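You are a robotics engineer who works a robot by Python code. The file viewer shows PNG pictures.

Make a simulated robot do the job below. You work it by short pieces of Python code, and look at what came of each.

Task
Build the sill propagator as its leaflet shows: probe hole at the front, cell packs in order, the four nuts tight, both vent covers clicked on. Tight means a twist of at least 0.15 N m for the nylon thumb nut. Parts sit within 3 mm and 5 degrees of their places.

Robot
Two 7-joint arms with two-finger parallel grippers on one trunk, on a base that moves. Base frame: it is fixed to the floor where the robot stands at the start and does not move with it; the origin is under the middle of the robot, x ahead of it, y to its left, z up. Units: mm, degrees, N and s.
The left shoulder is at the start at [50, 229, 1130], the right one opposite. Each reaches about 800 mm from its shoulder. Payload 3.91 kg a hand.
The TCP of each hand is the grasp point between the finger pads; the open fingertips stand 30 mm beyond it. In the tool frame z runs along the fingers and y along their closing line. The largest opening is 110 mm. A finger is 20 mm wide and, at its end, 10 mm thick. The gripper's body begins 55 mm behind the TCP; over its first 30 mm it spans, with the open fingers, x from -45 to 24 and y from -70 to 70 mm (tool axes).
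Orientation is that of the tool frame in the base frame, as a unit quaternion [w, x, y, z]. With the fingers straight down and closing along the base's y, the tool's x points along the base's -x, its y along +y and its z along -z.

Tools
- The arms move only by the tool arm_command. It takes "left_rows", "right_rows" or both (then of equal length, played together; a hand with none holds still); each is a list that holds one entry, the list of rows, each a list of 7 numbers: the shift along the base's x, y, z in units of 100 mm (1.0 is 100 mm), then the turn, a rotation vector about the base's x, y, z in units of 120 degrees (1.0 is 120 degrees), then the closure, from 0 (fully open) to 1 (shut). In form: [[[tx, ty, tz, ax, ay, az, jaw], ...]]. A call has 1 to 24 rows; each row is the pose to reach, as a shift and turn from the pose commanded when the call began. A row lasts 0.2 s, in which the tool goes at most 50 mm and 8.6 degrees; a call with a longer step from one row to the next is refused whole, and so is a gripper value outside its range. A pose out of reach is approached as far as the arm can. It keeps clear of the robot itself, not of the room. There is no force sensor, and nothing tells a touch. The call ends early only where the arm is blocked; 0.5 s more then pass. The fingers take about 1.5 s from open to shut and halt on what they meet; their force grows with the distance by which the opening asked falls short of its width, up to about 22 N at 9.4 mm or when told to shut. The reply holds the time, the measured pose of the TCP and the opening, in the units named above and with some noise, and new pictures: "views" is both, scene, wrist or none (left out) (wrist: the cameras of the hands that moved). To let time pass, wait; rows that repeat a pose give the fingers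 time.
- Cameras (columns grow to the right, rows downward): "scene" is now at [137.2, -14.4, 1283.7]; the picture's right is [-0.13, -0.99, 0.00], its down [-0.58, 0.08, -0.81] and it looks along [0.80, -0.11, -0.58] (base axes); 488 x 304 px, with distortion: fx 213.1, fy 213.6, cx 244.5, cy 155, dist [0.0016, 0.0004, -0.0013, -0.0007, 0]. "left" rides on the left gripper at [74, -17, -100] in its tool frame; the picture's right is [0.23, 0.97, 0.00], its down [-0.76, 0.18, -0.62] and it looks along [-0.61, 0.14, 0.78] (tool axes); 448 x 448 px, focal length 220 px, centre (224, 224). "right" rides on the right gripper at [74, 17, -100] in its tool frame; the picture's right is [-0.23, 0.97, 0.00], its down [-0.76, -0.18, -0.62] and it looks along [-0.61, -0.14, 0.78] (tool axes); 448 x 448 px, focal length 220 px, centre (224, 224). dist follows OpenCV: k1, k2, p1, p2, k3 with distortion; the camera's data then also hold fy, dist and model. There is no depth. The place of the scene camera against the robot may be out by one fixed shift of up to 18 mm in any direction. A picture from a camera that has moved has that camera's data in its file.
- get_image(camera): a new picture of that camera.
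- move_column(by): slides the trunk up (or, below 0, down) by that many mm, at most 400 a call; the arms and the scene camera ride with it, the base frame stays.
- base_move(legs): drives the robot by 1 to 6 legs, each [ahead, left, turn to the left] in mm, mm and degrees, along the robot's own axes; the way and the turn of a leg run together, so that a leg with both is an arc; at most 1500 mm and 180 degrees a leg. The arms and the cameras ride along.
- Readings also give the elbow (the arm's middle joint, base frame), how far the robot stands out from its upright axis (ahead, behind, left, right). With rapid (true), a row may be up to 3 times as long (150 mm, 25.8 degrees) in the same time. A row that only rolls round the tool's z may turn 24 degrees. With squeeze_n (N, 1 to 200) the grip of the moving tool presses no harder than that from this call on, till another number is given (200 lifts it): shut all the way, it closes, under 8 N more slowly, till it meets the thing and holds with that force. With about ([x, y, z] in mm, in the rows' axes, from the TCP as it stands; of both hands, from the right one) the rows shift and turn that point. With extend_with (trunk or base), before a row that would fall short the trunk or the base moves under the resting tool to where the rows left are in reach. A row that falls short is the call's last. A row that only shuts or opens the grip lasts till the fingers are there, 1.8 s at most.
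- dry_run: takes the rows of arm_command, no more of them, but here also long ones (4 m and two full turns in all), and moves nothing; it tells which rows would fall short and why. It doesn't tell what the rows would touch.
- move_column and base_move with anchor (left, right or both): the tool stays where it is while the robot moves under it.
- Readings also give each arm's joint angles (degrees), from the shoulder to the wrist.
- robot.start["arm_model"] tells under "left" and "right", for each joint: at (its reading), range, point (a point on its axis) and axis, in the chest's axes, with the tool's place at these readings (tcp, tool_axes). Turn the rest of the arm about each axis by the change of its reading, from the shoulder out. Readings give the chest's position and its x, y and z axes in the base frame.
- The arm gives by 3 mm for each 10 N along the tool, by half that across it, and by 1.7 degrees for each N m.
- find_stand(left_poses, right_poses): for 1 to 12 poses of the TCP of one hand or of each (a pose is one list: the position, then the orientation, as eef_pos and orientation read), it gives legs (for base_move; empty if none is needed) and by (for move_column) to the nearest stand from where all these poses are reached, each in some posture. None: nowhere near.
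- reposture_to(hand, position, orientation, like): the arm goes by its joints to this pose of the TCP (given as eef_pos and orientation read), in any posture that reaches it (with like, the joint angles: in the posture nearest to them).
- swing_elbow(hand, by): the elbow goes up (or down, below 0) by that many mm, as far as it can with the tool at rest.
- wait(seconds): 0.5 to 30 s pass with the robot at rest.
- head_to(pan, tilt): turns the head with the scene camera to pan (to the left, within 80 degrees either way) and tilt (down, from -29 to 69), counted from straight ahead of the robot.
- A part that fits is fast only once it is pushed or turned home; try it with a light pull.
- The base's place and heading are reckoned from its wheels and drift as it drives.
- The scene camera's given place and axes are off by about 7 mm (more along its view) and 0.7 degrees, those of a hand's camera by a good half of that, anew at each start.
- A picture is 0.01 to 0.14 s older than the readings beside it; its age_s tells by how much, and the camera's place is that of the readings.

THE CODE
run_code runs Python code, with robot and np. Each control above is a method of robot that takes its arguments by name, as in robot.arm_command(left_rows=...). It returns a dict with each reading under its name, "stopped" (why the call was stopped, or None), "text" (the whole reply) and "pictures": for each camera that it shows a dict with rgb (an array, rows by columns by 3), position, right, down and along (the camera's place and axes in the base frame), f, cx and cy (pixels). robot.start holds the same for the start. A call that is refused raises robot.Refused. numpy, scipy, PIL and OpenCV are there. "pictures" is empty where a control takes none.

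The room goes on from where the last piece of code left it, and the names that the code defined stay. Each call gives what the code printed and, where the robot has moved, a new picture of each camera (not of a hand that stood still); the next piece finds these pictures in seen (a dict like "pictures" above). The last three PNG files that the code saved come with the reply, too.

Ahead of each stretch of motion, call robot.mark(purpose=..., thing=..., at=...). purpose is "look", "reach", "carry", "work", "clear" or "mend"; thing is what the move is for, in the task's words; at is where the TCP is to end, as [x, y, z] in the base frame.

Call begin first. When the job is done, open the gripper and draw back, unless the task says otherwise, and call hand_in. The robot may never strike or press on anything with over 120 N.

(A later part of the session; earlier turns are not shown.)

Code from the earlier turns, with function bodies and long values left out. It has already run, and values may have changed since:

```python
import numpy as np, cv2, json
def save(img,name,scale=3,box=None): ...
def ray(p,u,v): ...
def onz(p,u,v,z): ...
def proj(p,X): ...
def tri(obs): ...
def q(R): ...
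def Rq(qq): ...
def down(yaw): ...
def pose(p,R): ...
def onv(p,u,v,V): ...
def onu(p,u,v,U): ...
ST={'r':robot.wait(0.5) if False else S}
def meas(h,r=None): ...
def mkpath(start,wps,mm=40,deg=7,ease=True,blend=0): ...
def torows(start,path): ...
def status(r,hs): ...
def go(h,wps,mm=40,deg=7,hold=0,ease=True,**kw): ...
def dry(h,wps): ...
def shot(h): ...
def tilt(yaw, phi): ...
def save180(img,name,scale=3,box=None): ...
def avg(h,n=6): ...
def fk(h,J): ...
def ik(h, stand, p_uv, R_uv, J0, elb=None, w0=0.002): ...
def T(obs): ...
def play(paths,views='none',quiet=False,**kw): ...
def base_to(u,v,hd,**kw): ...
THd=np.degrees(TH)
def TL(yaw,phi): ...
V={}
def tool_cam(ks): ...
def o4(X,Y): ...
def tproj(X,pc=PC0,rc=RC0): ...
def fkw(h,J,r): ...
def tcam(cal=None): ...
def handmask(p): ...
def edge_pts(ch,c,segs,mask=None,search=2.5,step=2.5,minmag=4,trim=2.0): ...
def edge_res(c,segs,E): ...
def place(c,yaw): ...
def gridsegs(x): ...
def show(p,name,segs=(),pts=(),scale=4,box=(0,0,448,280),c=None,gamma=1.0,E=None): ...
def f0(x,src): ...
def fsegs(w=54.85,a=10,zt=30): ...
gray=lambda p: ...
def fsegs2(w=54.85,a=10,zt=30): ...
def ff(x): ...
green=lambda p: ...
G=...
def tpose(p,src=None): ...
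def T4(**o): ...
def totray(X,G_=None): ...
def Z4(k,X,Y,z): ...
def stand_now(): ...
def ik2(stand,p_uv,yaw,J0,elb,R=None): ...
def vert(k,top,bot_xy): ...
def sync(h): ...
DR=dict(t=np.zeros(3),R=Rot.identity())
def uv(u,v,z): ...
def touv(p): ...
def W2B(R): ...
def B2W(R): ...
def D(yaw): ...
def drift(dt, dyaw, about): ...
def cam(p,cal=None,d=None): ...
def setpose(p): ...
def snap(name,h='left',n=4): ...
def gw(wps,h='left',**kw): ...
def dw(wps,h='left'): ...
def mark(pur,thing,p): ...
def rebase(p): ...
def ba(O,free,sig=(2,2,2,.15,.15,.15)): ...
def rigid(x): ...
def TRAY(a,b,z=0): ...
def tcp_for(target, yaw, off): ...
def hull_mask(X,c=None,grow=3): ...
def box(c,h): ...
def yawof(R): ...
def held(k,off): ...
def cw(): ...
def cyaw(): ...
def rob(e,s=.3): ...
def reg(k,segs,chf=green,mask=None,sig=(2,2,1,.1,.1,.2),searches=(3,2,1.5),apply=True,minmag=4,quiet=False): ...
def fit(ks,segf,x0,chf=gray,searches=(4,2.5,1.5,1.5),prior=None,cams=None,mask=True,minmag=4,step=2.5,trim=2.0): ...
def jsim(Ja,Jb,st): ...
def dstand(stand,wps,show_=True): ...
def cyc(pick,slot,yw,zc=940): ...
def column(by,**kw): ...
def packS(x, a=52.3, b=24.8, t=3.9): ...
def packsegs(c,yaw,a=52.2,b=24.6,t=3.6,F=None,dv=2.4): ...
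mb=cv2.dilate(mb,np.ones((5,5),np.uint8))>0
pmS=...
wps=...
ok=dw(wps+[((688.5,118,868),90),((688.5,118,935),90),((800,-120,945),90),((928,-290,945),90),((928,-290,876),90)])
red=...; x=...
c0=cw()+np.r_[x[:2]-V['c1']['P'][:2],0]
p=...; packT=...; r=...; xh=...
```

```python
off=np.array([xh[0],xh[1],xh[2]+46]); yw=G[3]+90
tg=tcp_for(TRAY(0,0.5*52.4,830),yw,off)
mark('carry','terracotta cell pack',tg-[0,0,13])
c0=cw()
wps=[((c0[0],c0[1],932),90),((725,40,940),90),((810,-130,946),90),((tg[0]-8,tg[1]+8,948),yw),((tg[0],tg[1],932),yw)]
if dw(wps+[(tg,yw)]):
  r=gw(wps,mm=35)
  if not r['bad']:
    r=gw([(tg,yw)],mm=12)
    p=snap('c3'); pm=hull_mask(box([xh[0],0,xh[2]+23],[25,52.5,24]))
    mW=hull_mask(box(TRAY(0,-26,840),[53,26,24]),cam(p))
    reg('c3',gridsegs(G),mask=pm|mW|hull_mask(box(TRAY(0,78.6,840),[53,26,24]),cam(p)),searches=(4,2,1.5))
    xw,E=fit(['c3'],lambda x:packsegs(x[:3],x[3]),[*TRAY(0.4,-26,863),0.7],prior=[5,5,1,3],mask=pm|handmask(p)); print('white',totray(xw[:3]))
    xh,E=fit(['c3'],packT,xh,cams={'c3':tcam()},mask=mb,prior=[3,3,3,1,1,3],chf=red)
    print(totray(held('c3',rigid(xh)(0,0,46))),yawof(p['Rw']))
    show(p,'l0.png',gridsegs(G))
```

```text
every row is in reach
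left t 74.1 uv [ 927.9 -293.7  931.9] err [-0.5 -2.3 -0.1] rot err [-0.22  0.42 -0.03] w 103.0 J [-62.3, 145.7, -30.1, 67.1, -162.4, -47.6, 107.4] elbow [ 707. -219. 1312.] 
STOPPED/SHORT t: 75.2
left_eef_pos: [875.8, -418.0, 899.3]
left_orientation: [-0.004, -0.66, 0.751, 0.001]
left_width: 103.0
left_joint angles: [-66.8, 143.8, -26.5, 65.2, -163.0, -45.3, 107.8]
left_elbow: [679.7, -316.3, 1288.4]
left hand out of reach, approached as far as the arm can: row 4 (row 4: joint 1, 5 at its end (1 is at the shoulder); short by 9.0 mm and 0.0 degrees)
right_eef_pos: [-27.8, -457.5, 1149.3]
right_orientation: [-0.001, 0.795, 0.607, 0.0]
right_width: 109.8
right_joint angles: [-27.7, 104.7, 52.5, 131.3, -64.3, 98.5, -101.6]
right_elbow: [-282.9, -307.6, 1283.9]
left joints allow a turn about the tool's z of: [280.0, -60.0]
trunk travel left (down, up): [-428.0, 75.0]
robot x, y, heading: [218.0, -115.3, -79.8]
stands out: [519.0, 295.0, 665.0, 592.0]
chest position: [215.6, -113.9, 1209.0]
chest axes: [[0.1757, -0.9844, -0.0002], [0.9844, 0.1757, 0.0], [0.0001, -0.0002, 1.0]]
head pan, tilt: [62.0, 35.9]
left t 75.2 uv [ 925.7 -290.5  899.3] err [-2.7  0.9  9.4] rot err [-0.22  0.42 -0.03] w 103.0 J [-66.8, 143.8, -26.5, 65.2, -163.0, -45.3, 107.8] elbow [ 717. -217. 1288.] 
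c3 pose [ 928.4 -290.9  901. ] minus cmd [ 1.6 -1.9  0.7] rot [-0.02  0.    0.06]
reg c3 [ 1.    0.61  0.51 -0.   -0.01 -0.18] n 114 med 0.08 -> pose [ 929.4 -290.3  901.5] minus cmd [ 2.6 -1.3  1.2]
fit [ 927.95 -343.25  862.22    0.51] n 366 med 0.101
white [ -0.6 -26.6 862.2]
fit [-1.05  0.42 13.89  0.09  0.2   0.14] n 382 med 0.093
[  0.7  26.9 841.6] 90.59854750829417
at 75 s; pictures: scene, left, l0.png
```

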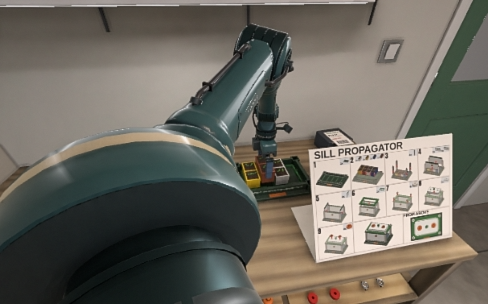

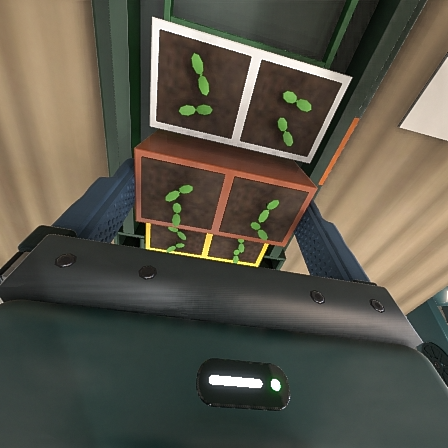

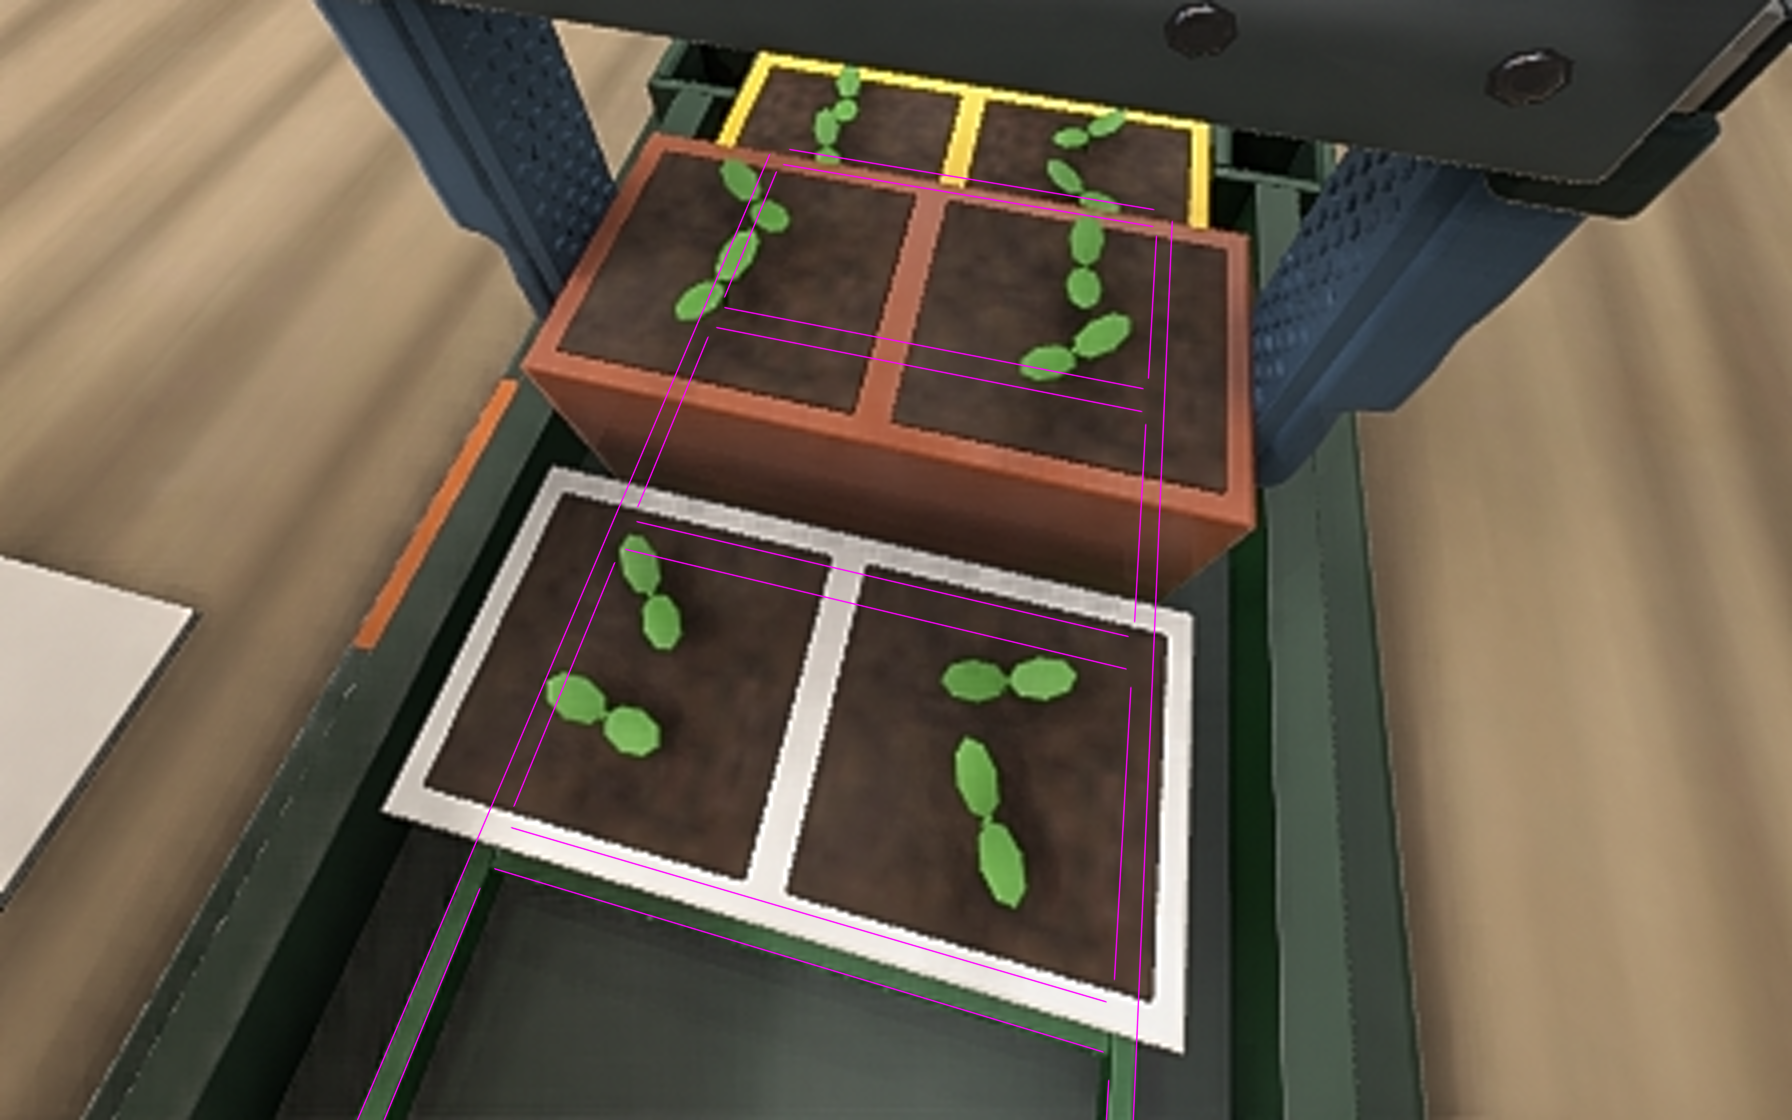

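```python
mark('mend','terracotta cell pack',V['c3']['P'])
r=column(-70,anchor='left'); print(r['text'][-600:]); sync('left')
p=snap('c4'); p['P']=p['P']+[1,.6,.5]
def regw(k):
    p=V[k]; mW=hull_mask(box(TRAY(0,-26,840),[53,26,24]),cam(p))
    reg(k,gridsegs(G),mask=pm|mW|hull_mask(box(TRAY(0,78.6,840),[53,26,24]),cam(p)),searches=(4,2,1.5))
    xw,E=fit([k],lambda x:packsegs(x[:3],x[3]),[*TRAY(0.4,-26,863),0.7],prior=[5,5,1,3],mask=pm|handmask(p)); print('white',totray(xw[:3]))
    print('pack bottom',totray(held(k,rigid(xh)(0,0,46))),yawof(p['Rw']))
regw('c4')
dw([(cw()+[0,0,-26],cyaw())])
```

```text
left t 76.8 uv [ 927.6 -292.7  899.7] err [ 0.8 -3.7 -0.6] rot err [0. 0. 0.] w 103.0 J [-58.8, 146.6, -32.0, 68.6, -163.2, -49.1, 107.7] elbow [ 702. -215. 1273.] 
left_elbow: [665.4, -311.6, 1272.8]
left hand out of reach, approached as far as the arm can: row 1
right_eef_pos: [-27.5, -457.7, 1096.9]
right_orientation: [0.0, 0.794, 0.608, 0.0]
right_width: 109.8
right_joint angles: [-27.9, 104.7, 52.4, 131.4, -64.5, 98.4, -101.6]
right_elbow: [-281.7, -313.4, 1235.1]
trunk travel left (down, up): [-376.0, 127.0]
robot x, y, heading: [218.0, -115.3, -79.8]
stands out: [519.0, 295.0, 665.0, 592.0]
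chest position: [215.6, -114.2, 1157.4]
chest axes: [[0.1758, -0.9844, -0.0001], [0.9844, 0.1758, -0.0002], [0.0002, -0.0001, 1.0]]
head pan, tilt: [62.0, 35.9]
c4 pose [ 929.8 -291.   901.8] minus cmd [1.1 0.3 1.1] rot [ 0.   -0.06 -0.02]
reg c4 [-1.51  0.16  0.16 -0.    0.   -0.04] n 73 med 0.08 -> pose [ 929.3 -290.2  902.5] minus cmd [0.6 1.  1.8]
fit [ 927.92 -343.22  862.39    0.58] n 365 med 0.106
white [ -0.7 -26.6 862.4]
pack bottom [  0.7  27.  842.6] 90.65503244382646
every row is in reach
at 77 s; pictures: scene, right
```

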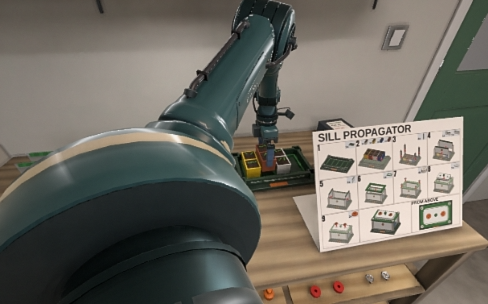

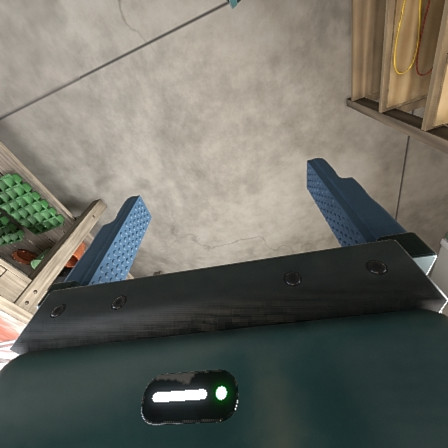

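```python
mark('carry','terracotta cell pack',cw()+[0,0,-25])
c0=cw()+[-0.9,-1.0,-13.5]
r=gw([(c0,cyaw())],mm=5)
p=snap('c5'); p['P']=p['P']+[0,.7,.5]; regw('c5')
```

```text
left t 78.1 uv [ 927.3 -292.1  887.4] err [-0.5  0.2  0.2] rot err [ 0.14 -0.33 -0.07] w 103.0 J [-60.9, 146.6, -31.2, 68.4, -162.7, -47.5, 107.7] elbow [ 701. -219. 1267.] 
c5 pose [ 928.5 -291.1  889.3] minus cmd [0.7 1.2 2.1] rot [ 0.18 -0.15  0.08]
reg c5 [ 0.09 -0.21 -0.54  0.01 -0.01 -0.08] n 77 med 0.11 -> pose [ 928.6 -290.6  889.3] minus cmd [0.8 1.6 2.1]
fit [ 927.97 -343.14  862.68    0.62] n 394 med 0.079
white [ -0.6 -26.5 862.7]
pack bottom [  0.5  27.1 829.4] 90.70441832278969
at 78 s; pictures: scene, left
```

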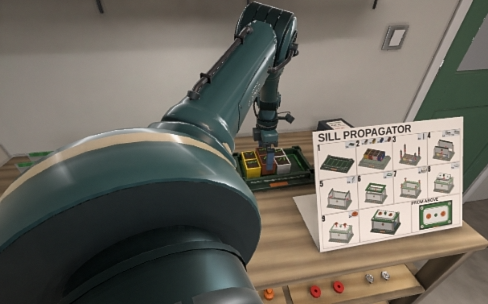

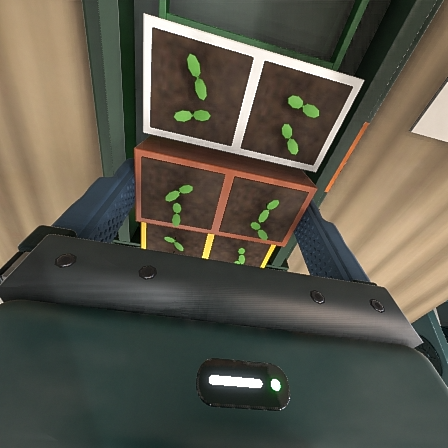

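```python
c0=cw()+[-0.5,-1.0,0]
r=gw([(c0+[0,0,-1.0],cyaw()),(c0+[0,0,-13.3],cyaw())],mm=4)
p=snap('c6'); p['P']=p['P']+[0,.5,0]; regw('c6')
xh2,E=fit(['c6'],packT,xh,cams={'c6':tcam()},mask=mb,prior=[3,3,3,1,1,3],chf=red); print(totray(held('c6',xh2[:3])))
show(p,'l0.png')
```

```text
left t 79.3 uv [ 927.6 -293.   874.9] err [0.2 0.2 1. ] rot err [ 0.4  -0.11  0.  ] w 103.0 J [-63.1, 146.4, -30.1, 67.6, -162.0, -46.7, 107.8] elbow [ 708. -220. 1259.] 
c6 pose [ 927.9 -291.5  876.7] minus cmd [0.6 1.8 2.8] rot [ 0.38 -0.02  0.14]
reg c6 [-0.17 -0.37  0.34 -0.   -0.01 -0.04] n 80 med 0.12 -> pose [ 927.8 -291.3  877. ] minus cmd [0.4 1.9 3.1]
fit [ 928.06 -343.1   862.79    0.58] n 422 med 0.078
white [ -0.5 -26.5 862.8]
pack bottom [ -0.5  26.6 817.1] 90.80521700244319
fit [-1.02  0.44 13.86  0.09  0.12  0.15] n 386 med 0.077
[ -0.6  26.4 863.1]
at 79 s; pictures: scene, left, l0.png
```

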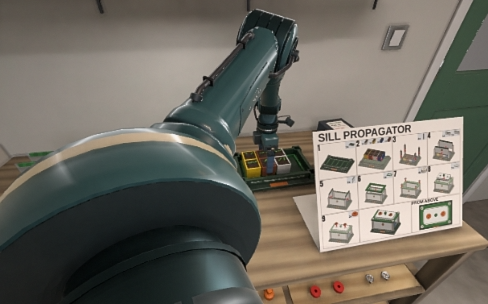

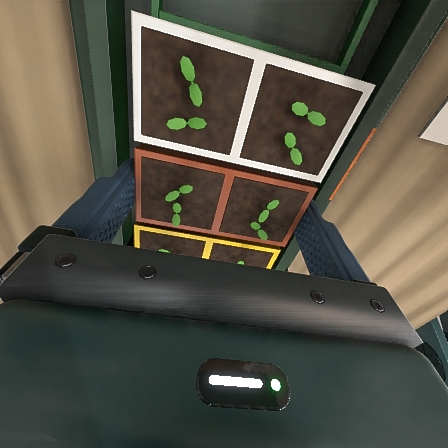

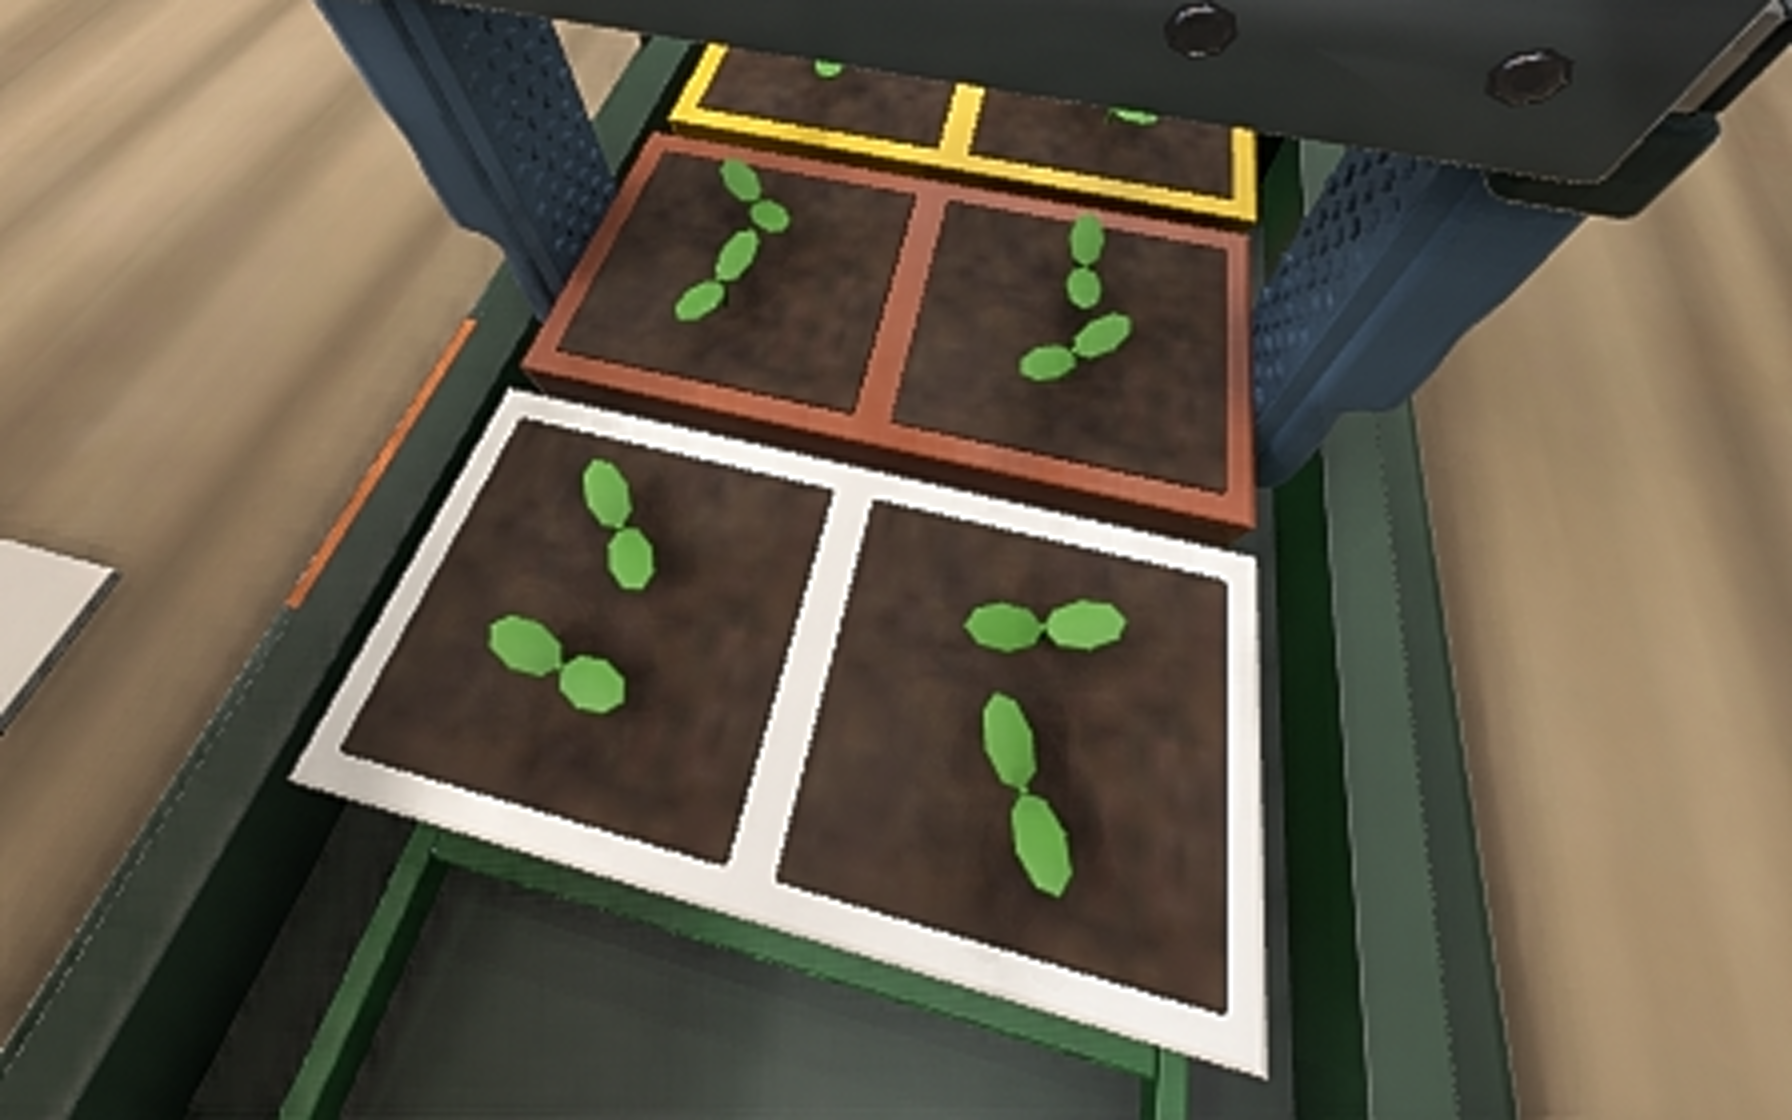

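```python
mark('clear','terracotta cell pack',cw()+[0,0,60])
r=gw([(cw(),cyaw(),0.0)],ease=False,quiet=True)
r=column(55)
p=snap('c7')
wps=[((860,-210,985),90),((790,-110,990),90),((730,62,985),90)]
if dw(wps):
    mark('clear','left hand to its rest',(730,62,985))
    r=gw(wps)
    p=snap('c8'); show(p,'l0.png')
show(V['c7'],'l1.png')
```

```text
left t 81.2 uv [ 925.4 -294.4  927.4] err [-1.9 -1.1 -1.5] rot err [ 0.24 -0.1   0.09] w 109.9 J [-62.7, 146.0, -29.4, 67.7, -163.4, -46.5, 108.6] elbow [ 707. -223. 1310.] 
c7 pose [ 927.  -293.1  928.6] minus cmd [-0.3  0.1 -0.3] rot [ 0.33 -0.06  0.25]
left hand would fall short: row 1, 2, 3, 4 (row 1: joint 2, 5 at its end (1 is at the shoulder); short by 71.0 mm and 0.0 degrees; another posture of the arm reaches the last pose; with extend_with the robot looks for a place from which the rows are in reach)
at 81 s; pictures: scene, right, left, l1.png
```

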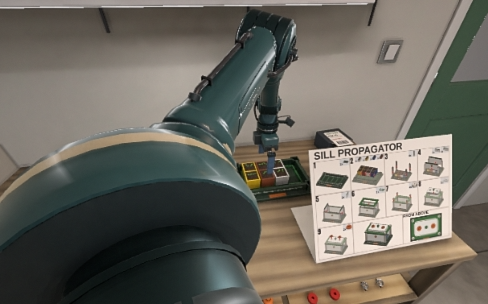

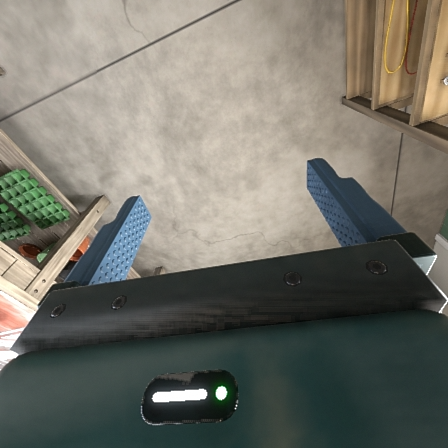

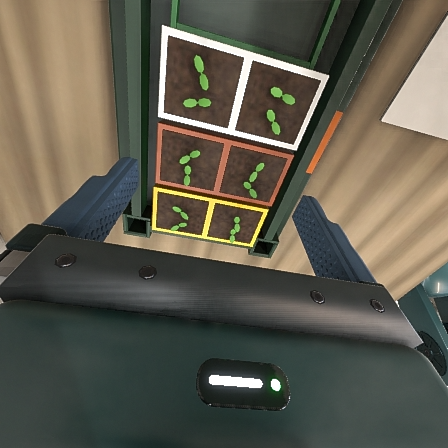

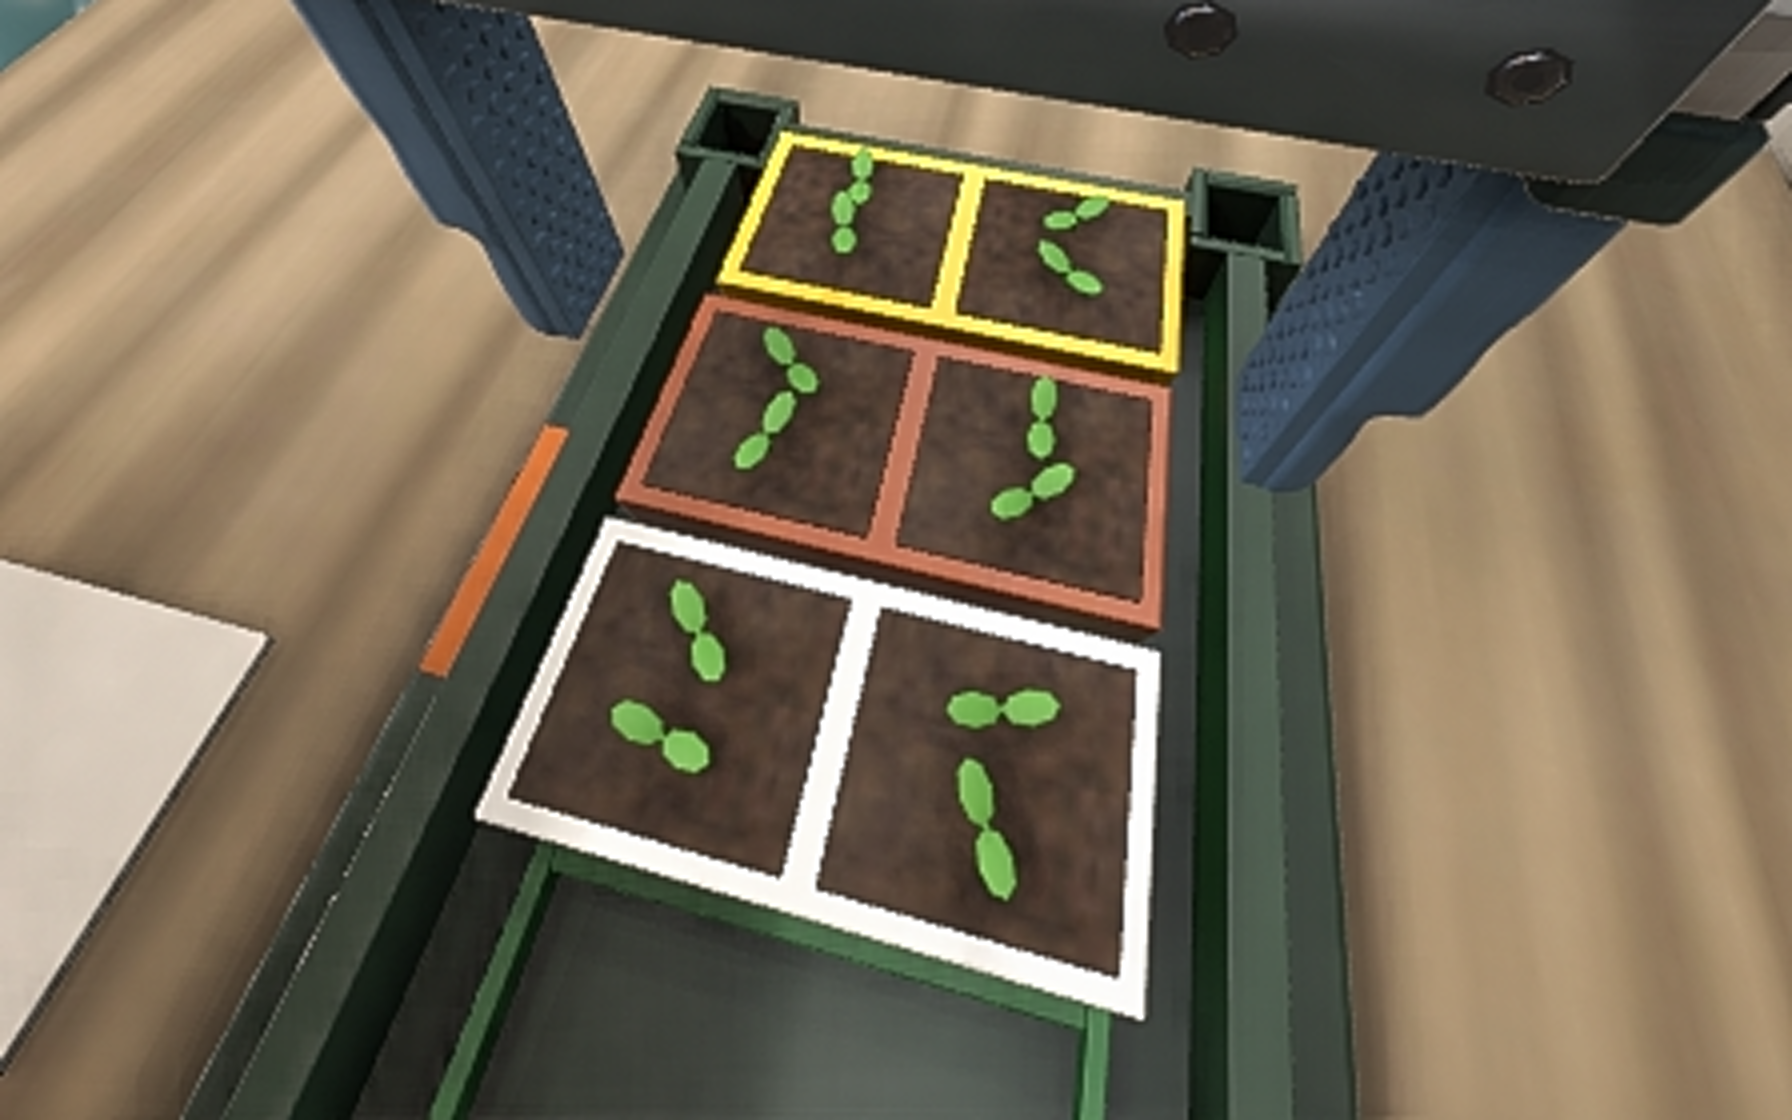

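```python
for wps in ([((900,-200,935),90),((800,-90,935),90),((730,62,950),90)],
            [((915,-150,935),90),((800,-60,935),90),((730,62,950),90)],
            [((927,-293,945),90),((900,-150,945),90),((780,-40,945),90),((730,62,960),90)]):
    dw(wps)
st=stand_now(); Jc=r['left_joint angles']; print(Jc)
for J0,el in (([-20,130,-70,115,-150,-20,120],1420),([-50,130,-50,115,-110,-30,60],1400),([-60,120,-70,115,-100,-40,30],1330)):
    J,e,pts=ik2(st,(730,62,985),90,J0,el); print(J.round(),round(e,1),pts[3].round()); jsim(Jc,J,st)
```

```text
every row is in reach
every row is in reach
every row is in reach
[-62.7, 146.0, -29.4, 67.7, -163.4, -46.5, 108.6]
[ -30.  144.  -91.  130. -114.  -34.    8.] 0.0 [ 688. -107. 1420.]
   tcp [ 927. -293.  929.] tilt 0.0 wrist [ 927. -294. 1119.] elbow [ 708. -219. 1311.]
   tcp [ 920. -224.  936.] tilt 2.0 wrist [ 924. -227. 1126.] elbow [ 707. -205. 1333.]
   tcp [ 905. -154.  947.] tilt 2.0 wrist [ 911. -157. 1137.] elbow [ 705. -188. 1354.]
   tcp [879. -86. 959.] tilt 2.0 wrist [ 885.  -88. 1149.] elbow [ 703. -170. 1374.]
   tcp [841. -25. 970.] tilt 1.0 wrist [ 844.  -25. 1160.] elbow [ 699. -150. 1391.]
   tcp [790.  26. 979.] tilt 0.0 wrist [ 792.   26. 1169.] elbow [ 694. -129. 1407.]
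   tcp [730.  62. 985.] tilt nan wrist [ 730.   62. 1175.] elbow [ 688. -107. 1420.]
[ -38.  144.  -90.  130. -107.  -40.    4.] 0.0 [ 697. -135. 1400.]
   tcp [ 927. -293.  929.] tilt 0.0 wrist [ 927. -294. 1119.] elbow [ 708. -219. 1311.]
   tcp [ 913. -221.  929.] tilt 3.0 wrist [ 923. -226. 1118.] elbow [ 708. -208. 1328.]
   tcp [ 893. -150.  935.] tilt 5.0 wrist [ 909. -156. 1124.] elbow [ 708. -195. 1344.]
   tcp [865. -84. 946.] tilt 5.0 wrist [ 882.  -87. 1135.] elbow [ 706. -181. 1359.]
   tcp [828. -25. 959.] tilt 4.0 wrist [ 843.  -24. 1148.] elbow [ 704. -166. 1374.]
   tcp [783.  24. 972.] tilt 3.0 wrist [ 791.   27. 1162.] elbow [ 701. -151. 1388.]
   tcp [730.  62. 985.] tilt nan wrist [ 730.   62. 1175.] elbow [ 697. -135. 1400.]
[-60. 145. -86. 130. -96. -58.  -1.] 0.0 [ 715. -195. 1330.]
   tcp [ 927. -293.  929.] tilt 0.0 wrist [ 927. -294. 1119.] elbow [ 708. -219. 1311.]
   tcp [ 895. -212.  910.] tilt 8.0 wrist [ 919. -224. 1098.] elbow [ 710. -215. 1314.]
   tcp [ 860. -138.  907.] tilt 14.0 wrist [ 903. -150. 1092.] elbow [ 712. -211. 1316.]
   tcp [825. -74. 917.] tilt 15.0 wrist [ 875.  -80. 1100.] elbow [ 713. -206. 1319.]
   tcp [791. -21. 934.] tilt 14.0 wrist [ 836.  -18. 1119.] elbow [ 714. -202. 1323.]
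   tcp [760.  24. 958.] tilt 8.0 wrist [ 787.   31. 1146.] elbow [ 714. -199. 1326.]
   tcp [730.  62. 985.] tilt nan wrist [ 730.   62. 1175.] elbow [ 715. -195. 1330.]
at 81 s; pictures: scene
```

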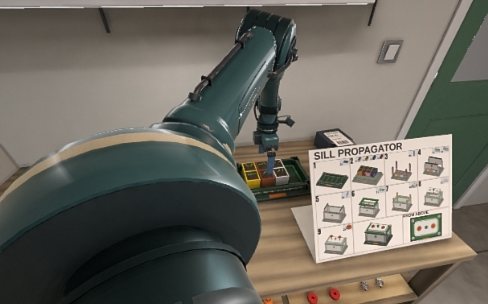

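```python
mark('clear','left hand to its rest',(730,62,950))
r=gw([((912,-160,935),90),((795,-70,938),90),((730,62,950),90)])
p=snap('c8'); show(p,'l0.png')
print(r['text'])
```

```text
left t 84.3 uv [727.3  62.  949.6] err [-2.7 -0.  -0.4] rot err [ 0.23 -0.26  0.23] w 109.9 J [-5.2, 138.2, -94.8, 128.9, -138.8, -12.5, 27.9] elbow [ 678.   -3. 1427.] 
c8 pose [729.1  63.4 950.2] minus cmd [-0.9  1.4  0.2] rot [ 0.2  -0.17  0.19]
t: 84.3
left_eef_pos: [729.0, -41.1, 949.6]
left_orientation: [0.003, -0.657, 0.754, 0.0]
left_width: 109.9
left_joint angles: [-5.2, 138.2, -94.8, 128.9, -138.8, -12.5, 27.9]
left_elbow: [671.3, -98.5, 1427.4]
right_eef_pos: [-28.1, -458.6, 1151.6]
right_orientation: [0.0, 0.795, 0.607, 0.0]
right_width: 109.8
right_joint angles: [-27.7, 104.7, 52.4, 131.3, -64.3, 98.5, -101.6]
right_elbow: [-281.0, -309.7, 1288.2]
left joints allow a turn about the tool's z of: [220.0, -170.0]
trunk travel left (down, up): [-431.0, 72.0]
robot x, y, heading: [218.0, -115.3, -79.8]
stands out: [344.0, 295.0, 589.0, 592.0]
chest position: [215.5, -111.8, 1211.4]
chest axes: [[0.1757, -0.9844, 0.0], [0.9844, 0.1757, 0.0001], [-0.0001, 0.0, 1.0]]
head pan, tilt: [62.0, 35.9]
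at 84 s; pictures: scene, left, l0.png
```

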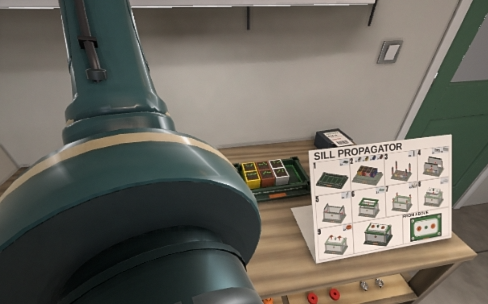

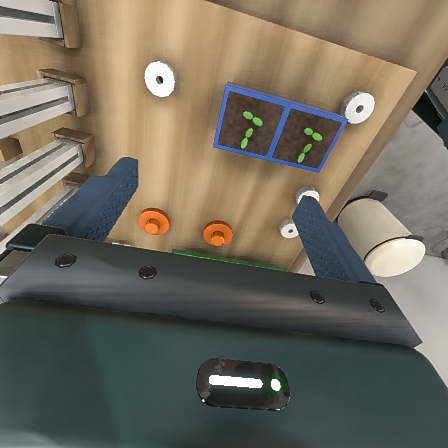

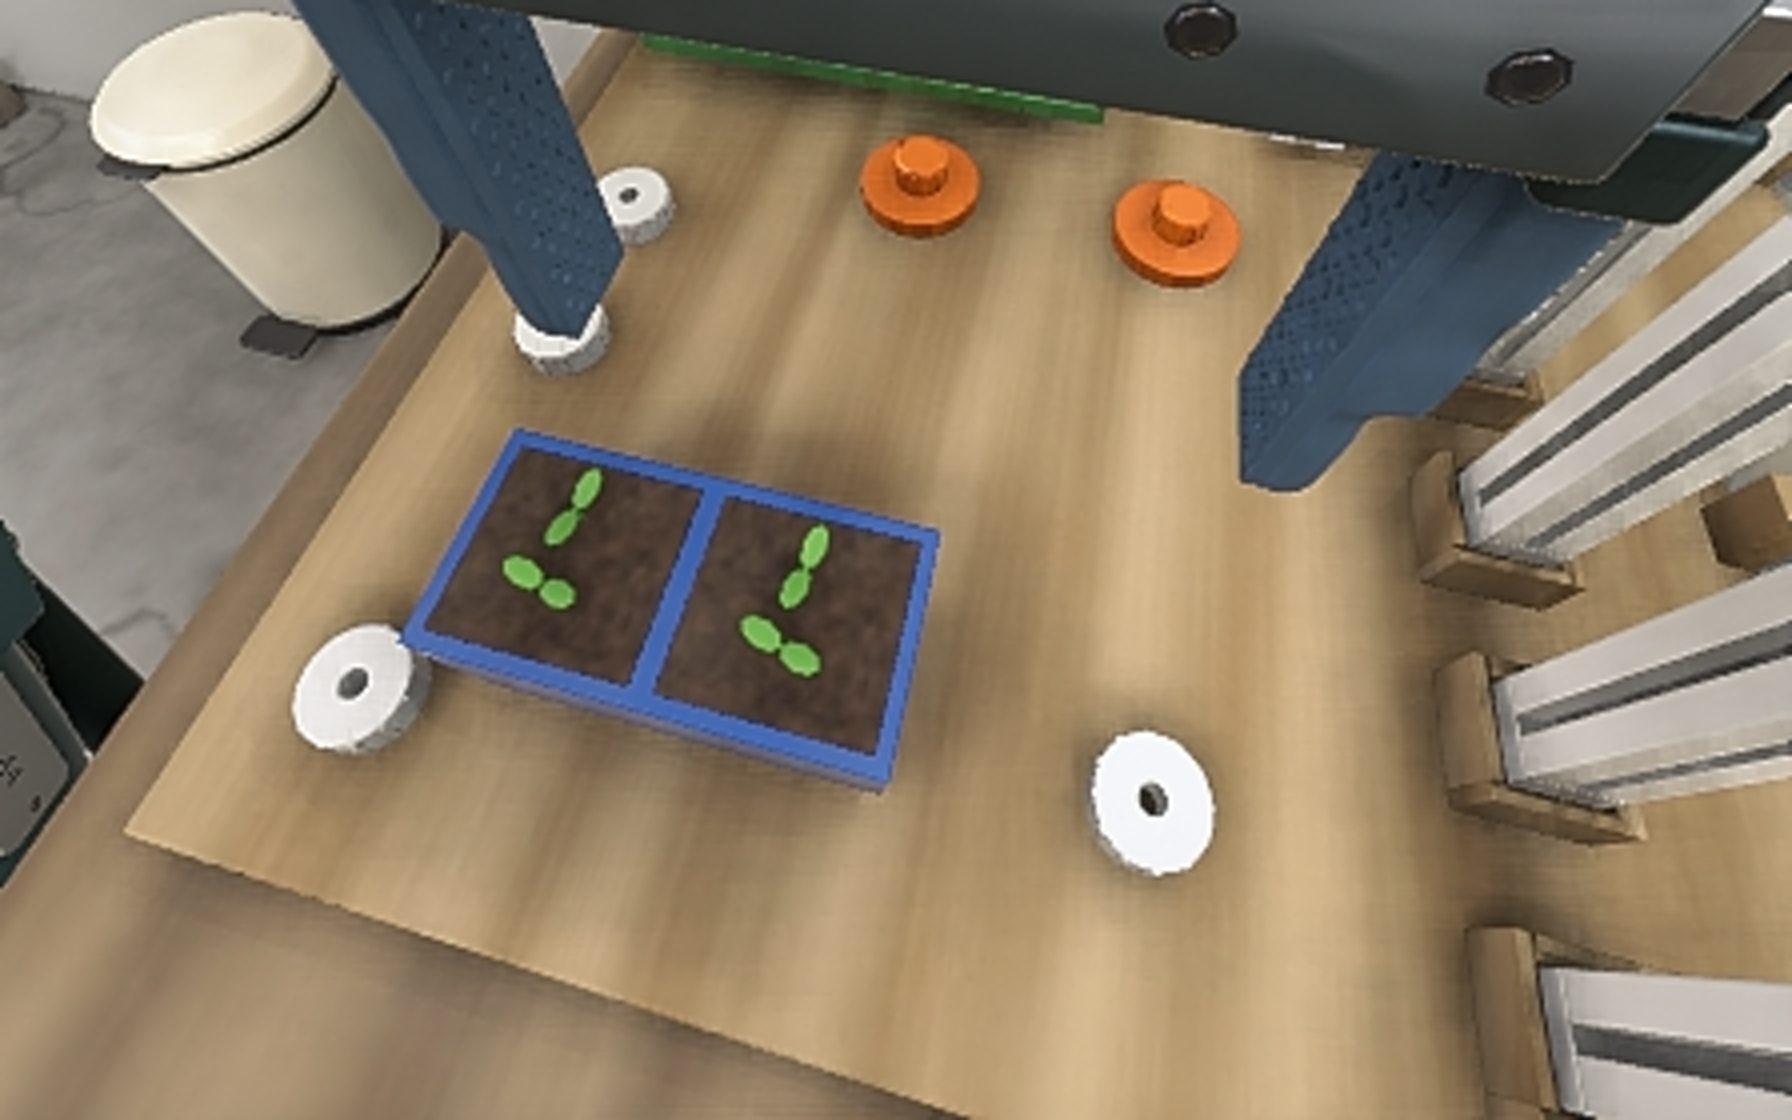

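```python
def base_to(u,v,hd,**kw):
    x,y,h=ST['r']['robot x, y, heading']
    dy=np.degrees(DR['R'].as_rotvec()[2]); H=hd-dy+THd; dh=H-h
    d=uv(u,v,0)[:2]-np.array([x,y])
    legs=[]
    if abs(dh)>1.5: legs.append([0,0,float(dh)]); hh=np.radians(H)
    else: hh=np.radians(h)
    legs.append([float(d[0]*np.cos(hh)+d[1]*np.sin(hh)),float(-d[0]*np.sin(hh)+d[1]*np.cos(hh)),0])
    print(legs)
    r=robot.base_move(legs=legs,**kw); ST['r']=r
    for k in('left','right'): sync(k)
    x,y,h=r['robot x, y, heading']; print('base uv',touv([x,y,0]).round(1),'hd',h-THd+dy,r['stopped'])
    return r
mark('reach','blue cell pack',(687,34,870))
r=base_to(228,-176,63); print(r['text'])
r=robot.head_to(pan=-40,tilt=36); ST['r']=r
pr=avg('right',4); save180(pr,'r0.png',4,(0,0,448,280))
```

```text
[[0, 0, 134.70529165827134], [-84.22610803489752, -38.62410517740294, 0]]
base uv [ 229.4 -176.2    0. ] hd 64.59470834172866 None
t: 91.3
left_eef_pos: [-221.0, 97.2, 950.0]
left_orientation: [-0.001, 0.943, 0.331, -0.003]
left_width: 109.9
left_joint angles: [-5.4, 138.2, -94.6, 128.8, -138.8, -12.5, 28.1]
left_elbow: [-141.0, 101.6, 1427.8]
right_eef_pos: [614.4, -125.2, 1152.0]
right_orientation: [0.001, -0.27, 0.963, 0.001]
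right_width: 109.8
right_joint angles: [-27.7, 104.7, 52.4, 131.3, -64.3, 98.5, -101.6]
right_elbow: [695.1, -408.0, 1287.8]
trunk travel left (down, up): [-431.0, 72.0]
robot x, y, heading: [202.5, -206.8, 56.5]
stands out: [344.0, 295.0, 589.0, 593.0]
chest position: [201.8, -207.6, 1212.9]
chest axes: [[0.5506, 0.8348, 0.0006], [-0.8348, 0.5506, 0.0004], [-0.0001, -0.0007, 1.0]]
head pan, tilt: [62.0, 35.9]
at 93 s; pictures: scene, right, left, r0.png
```

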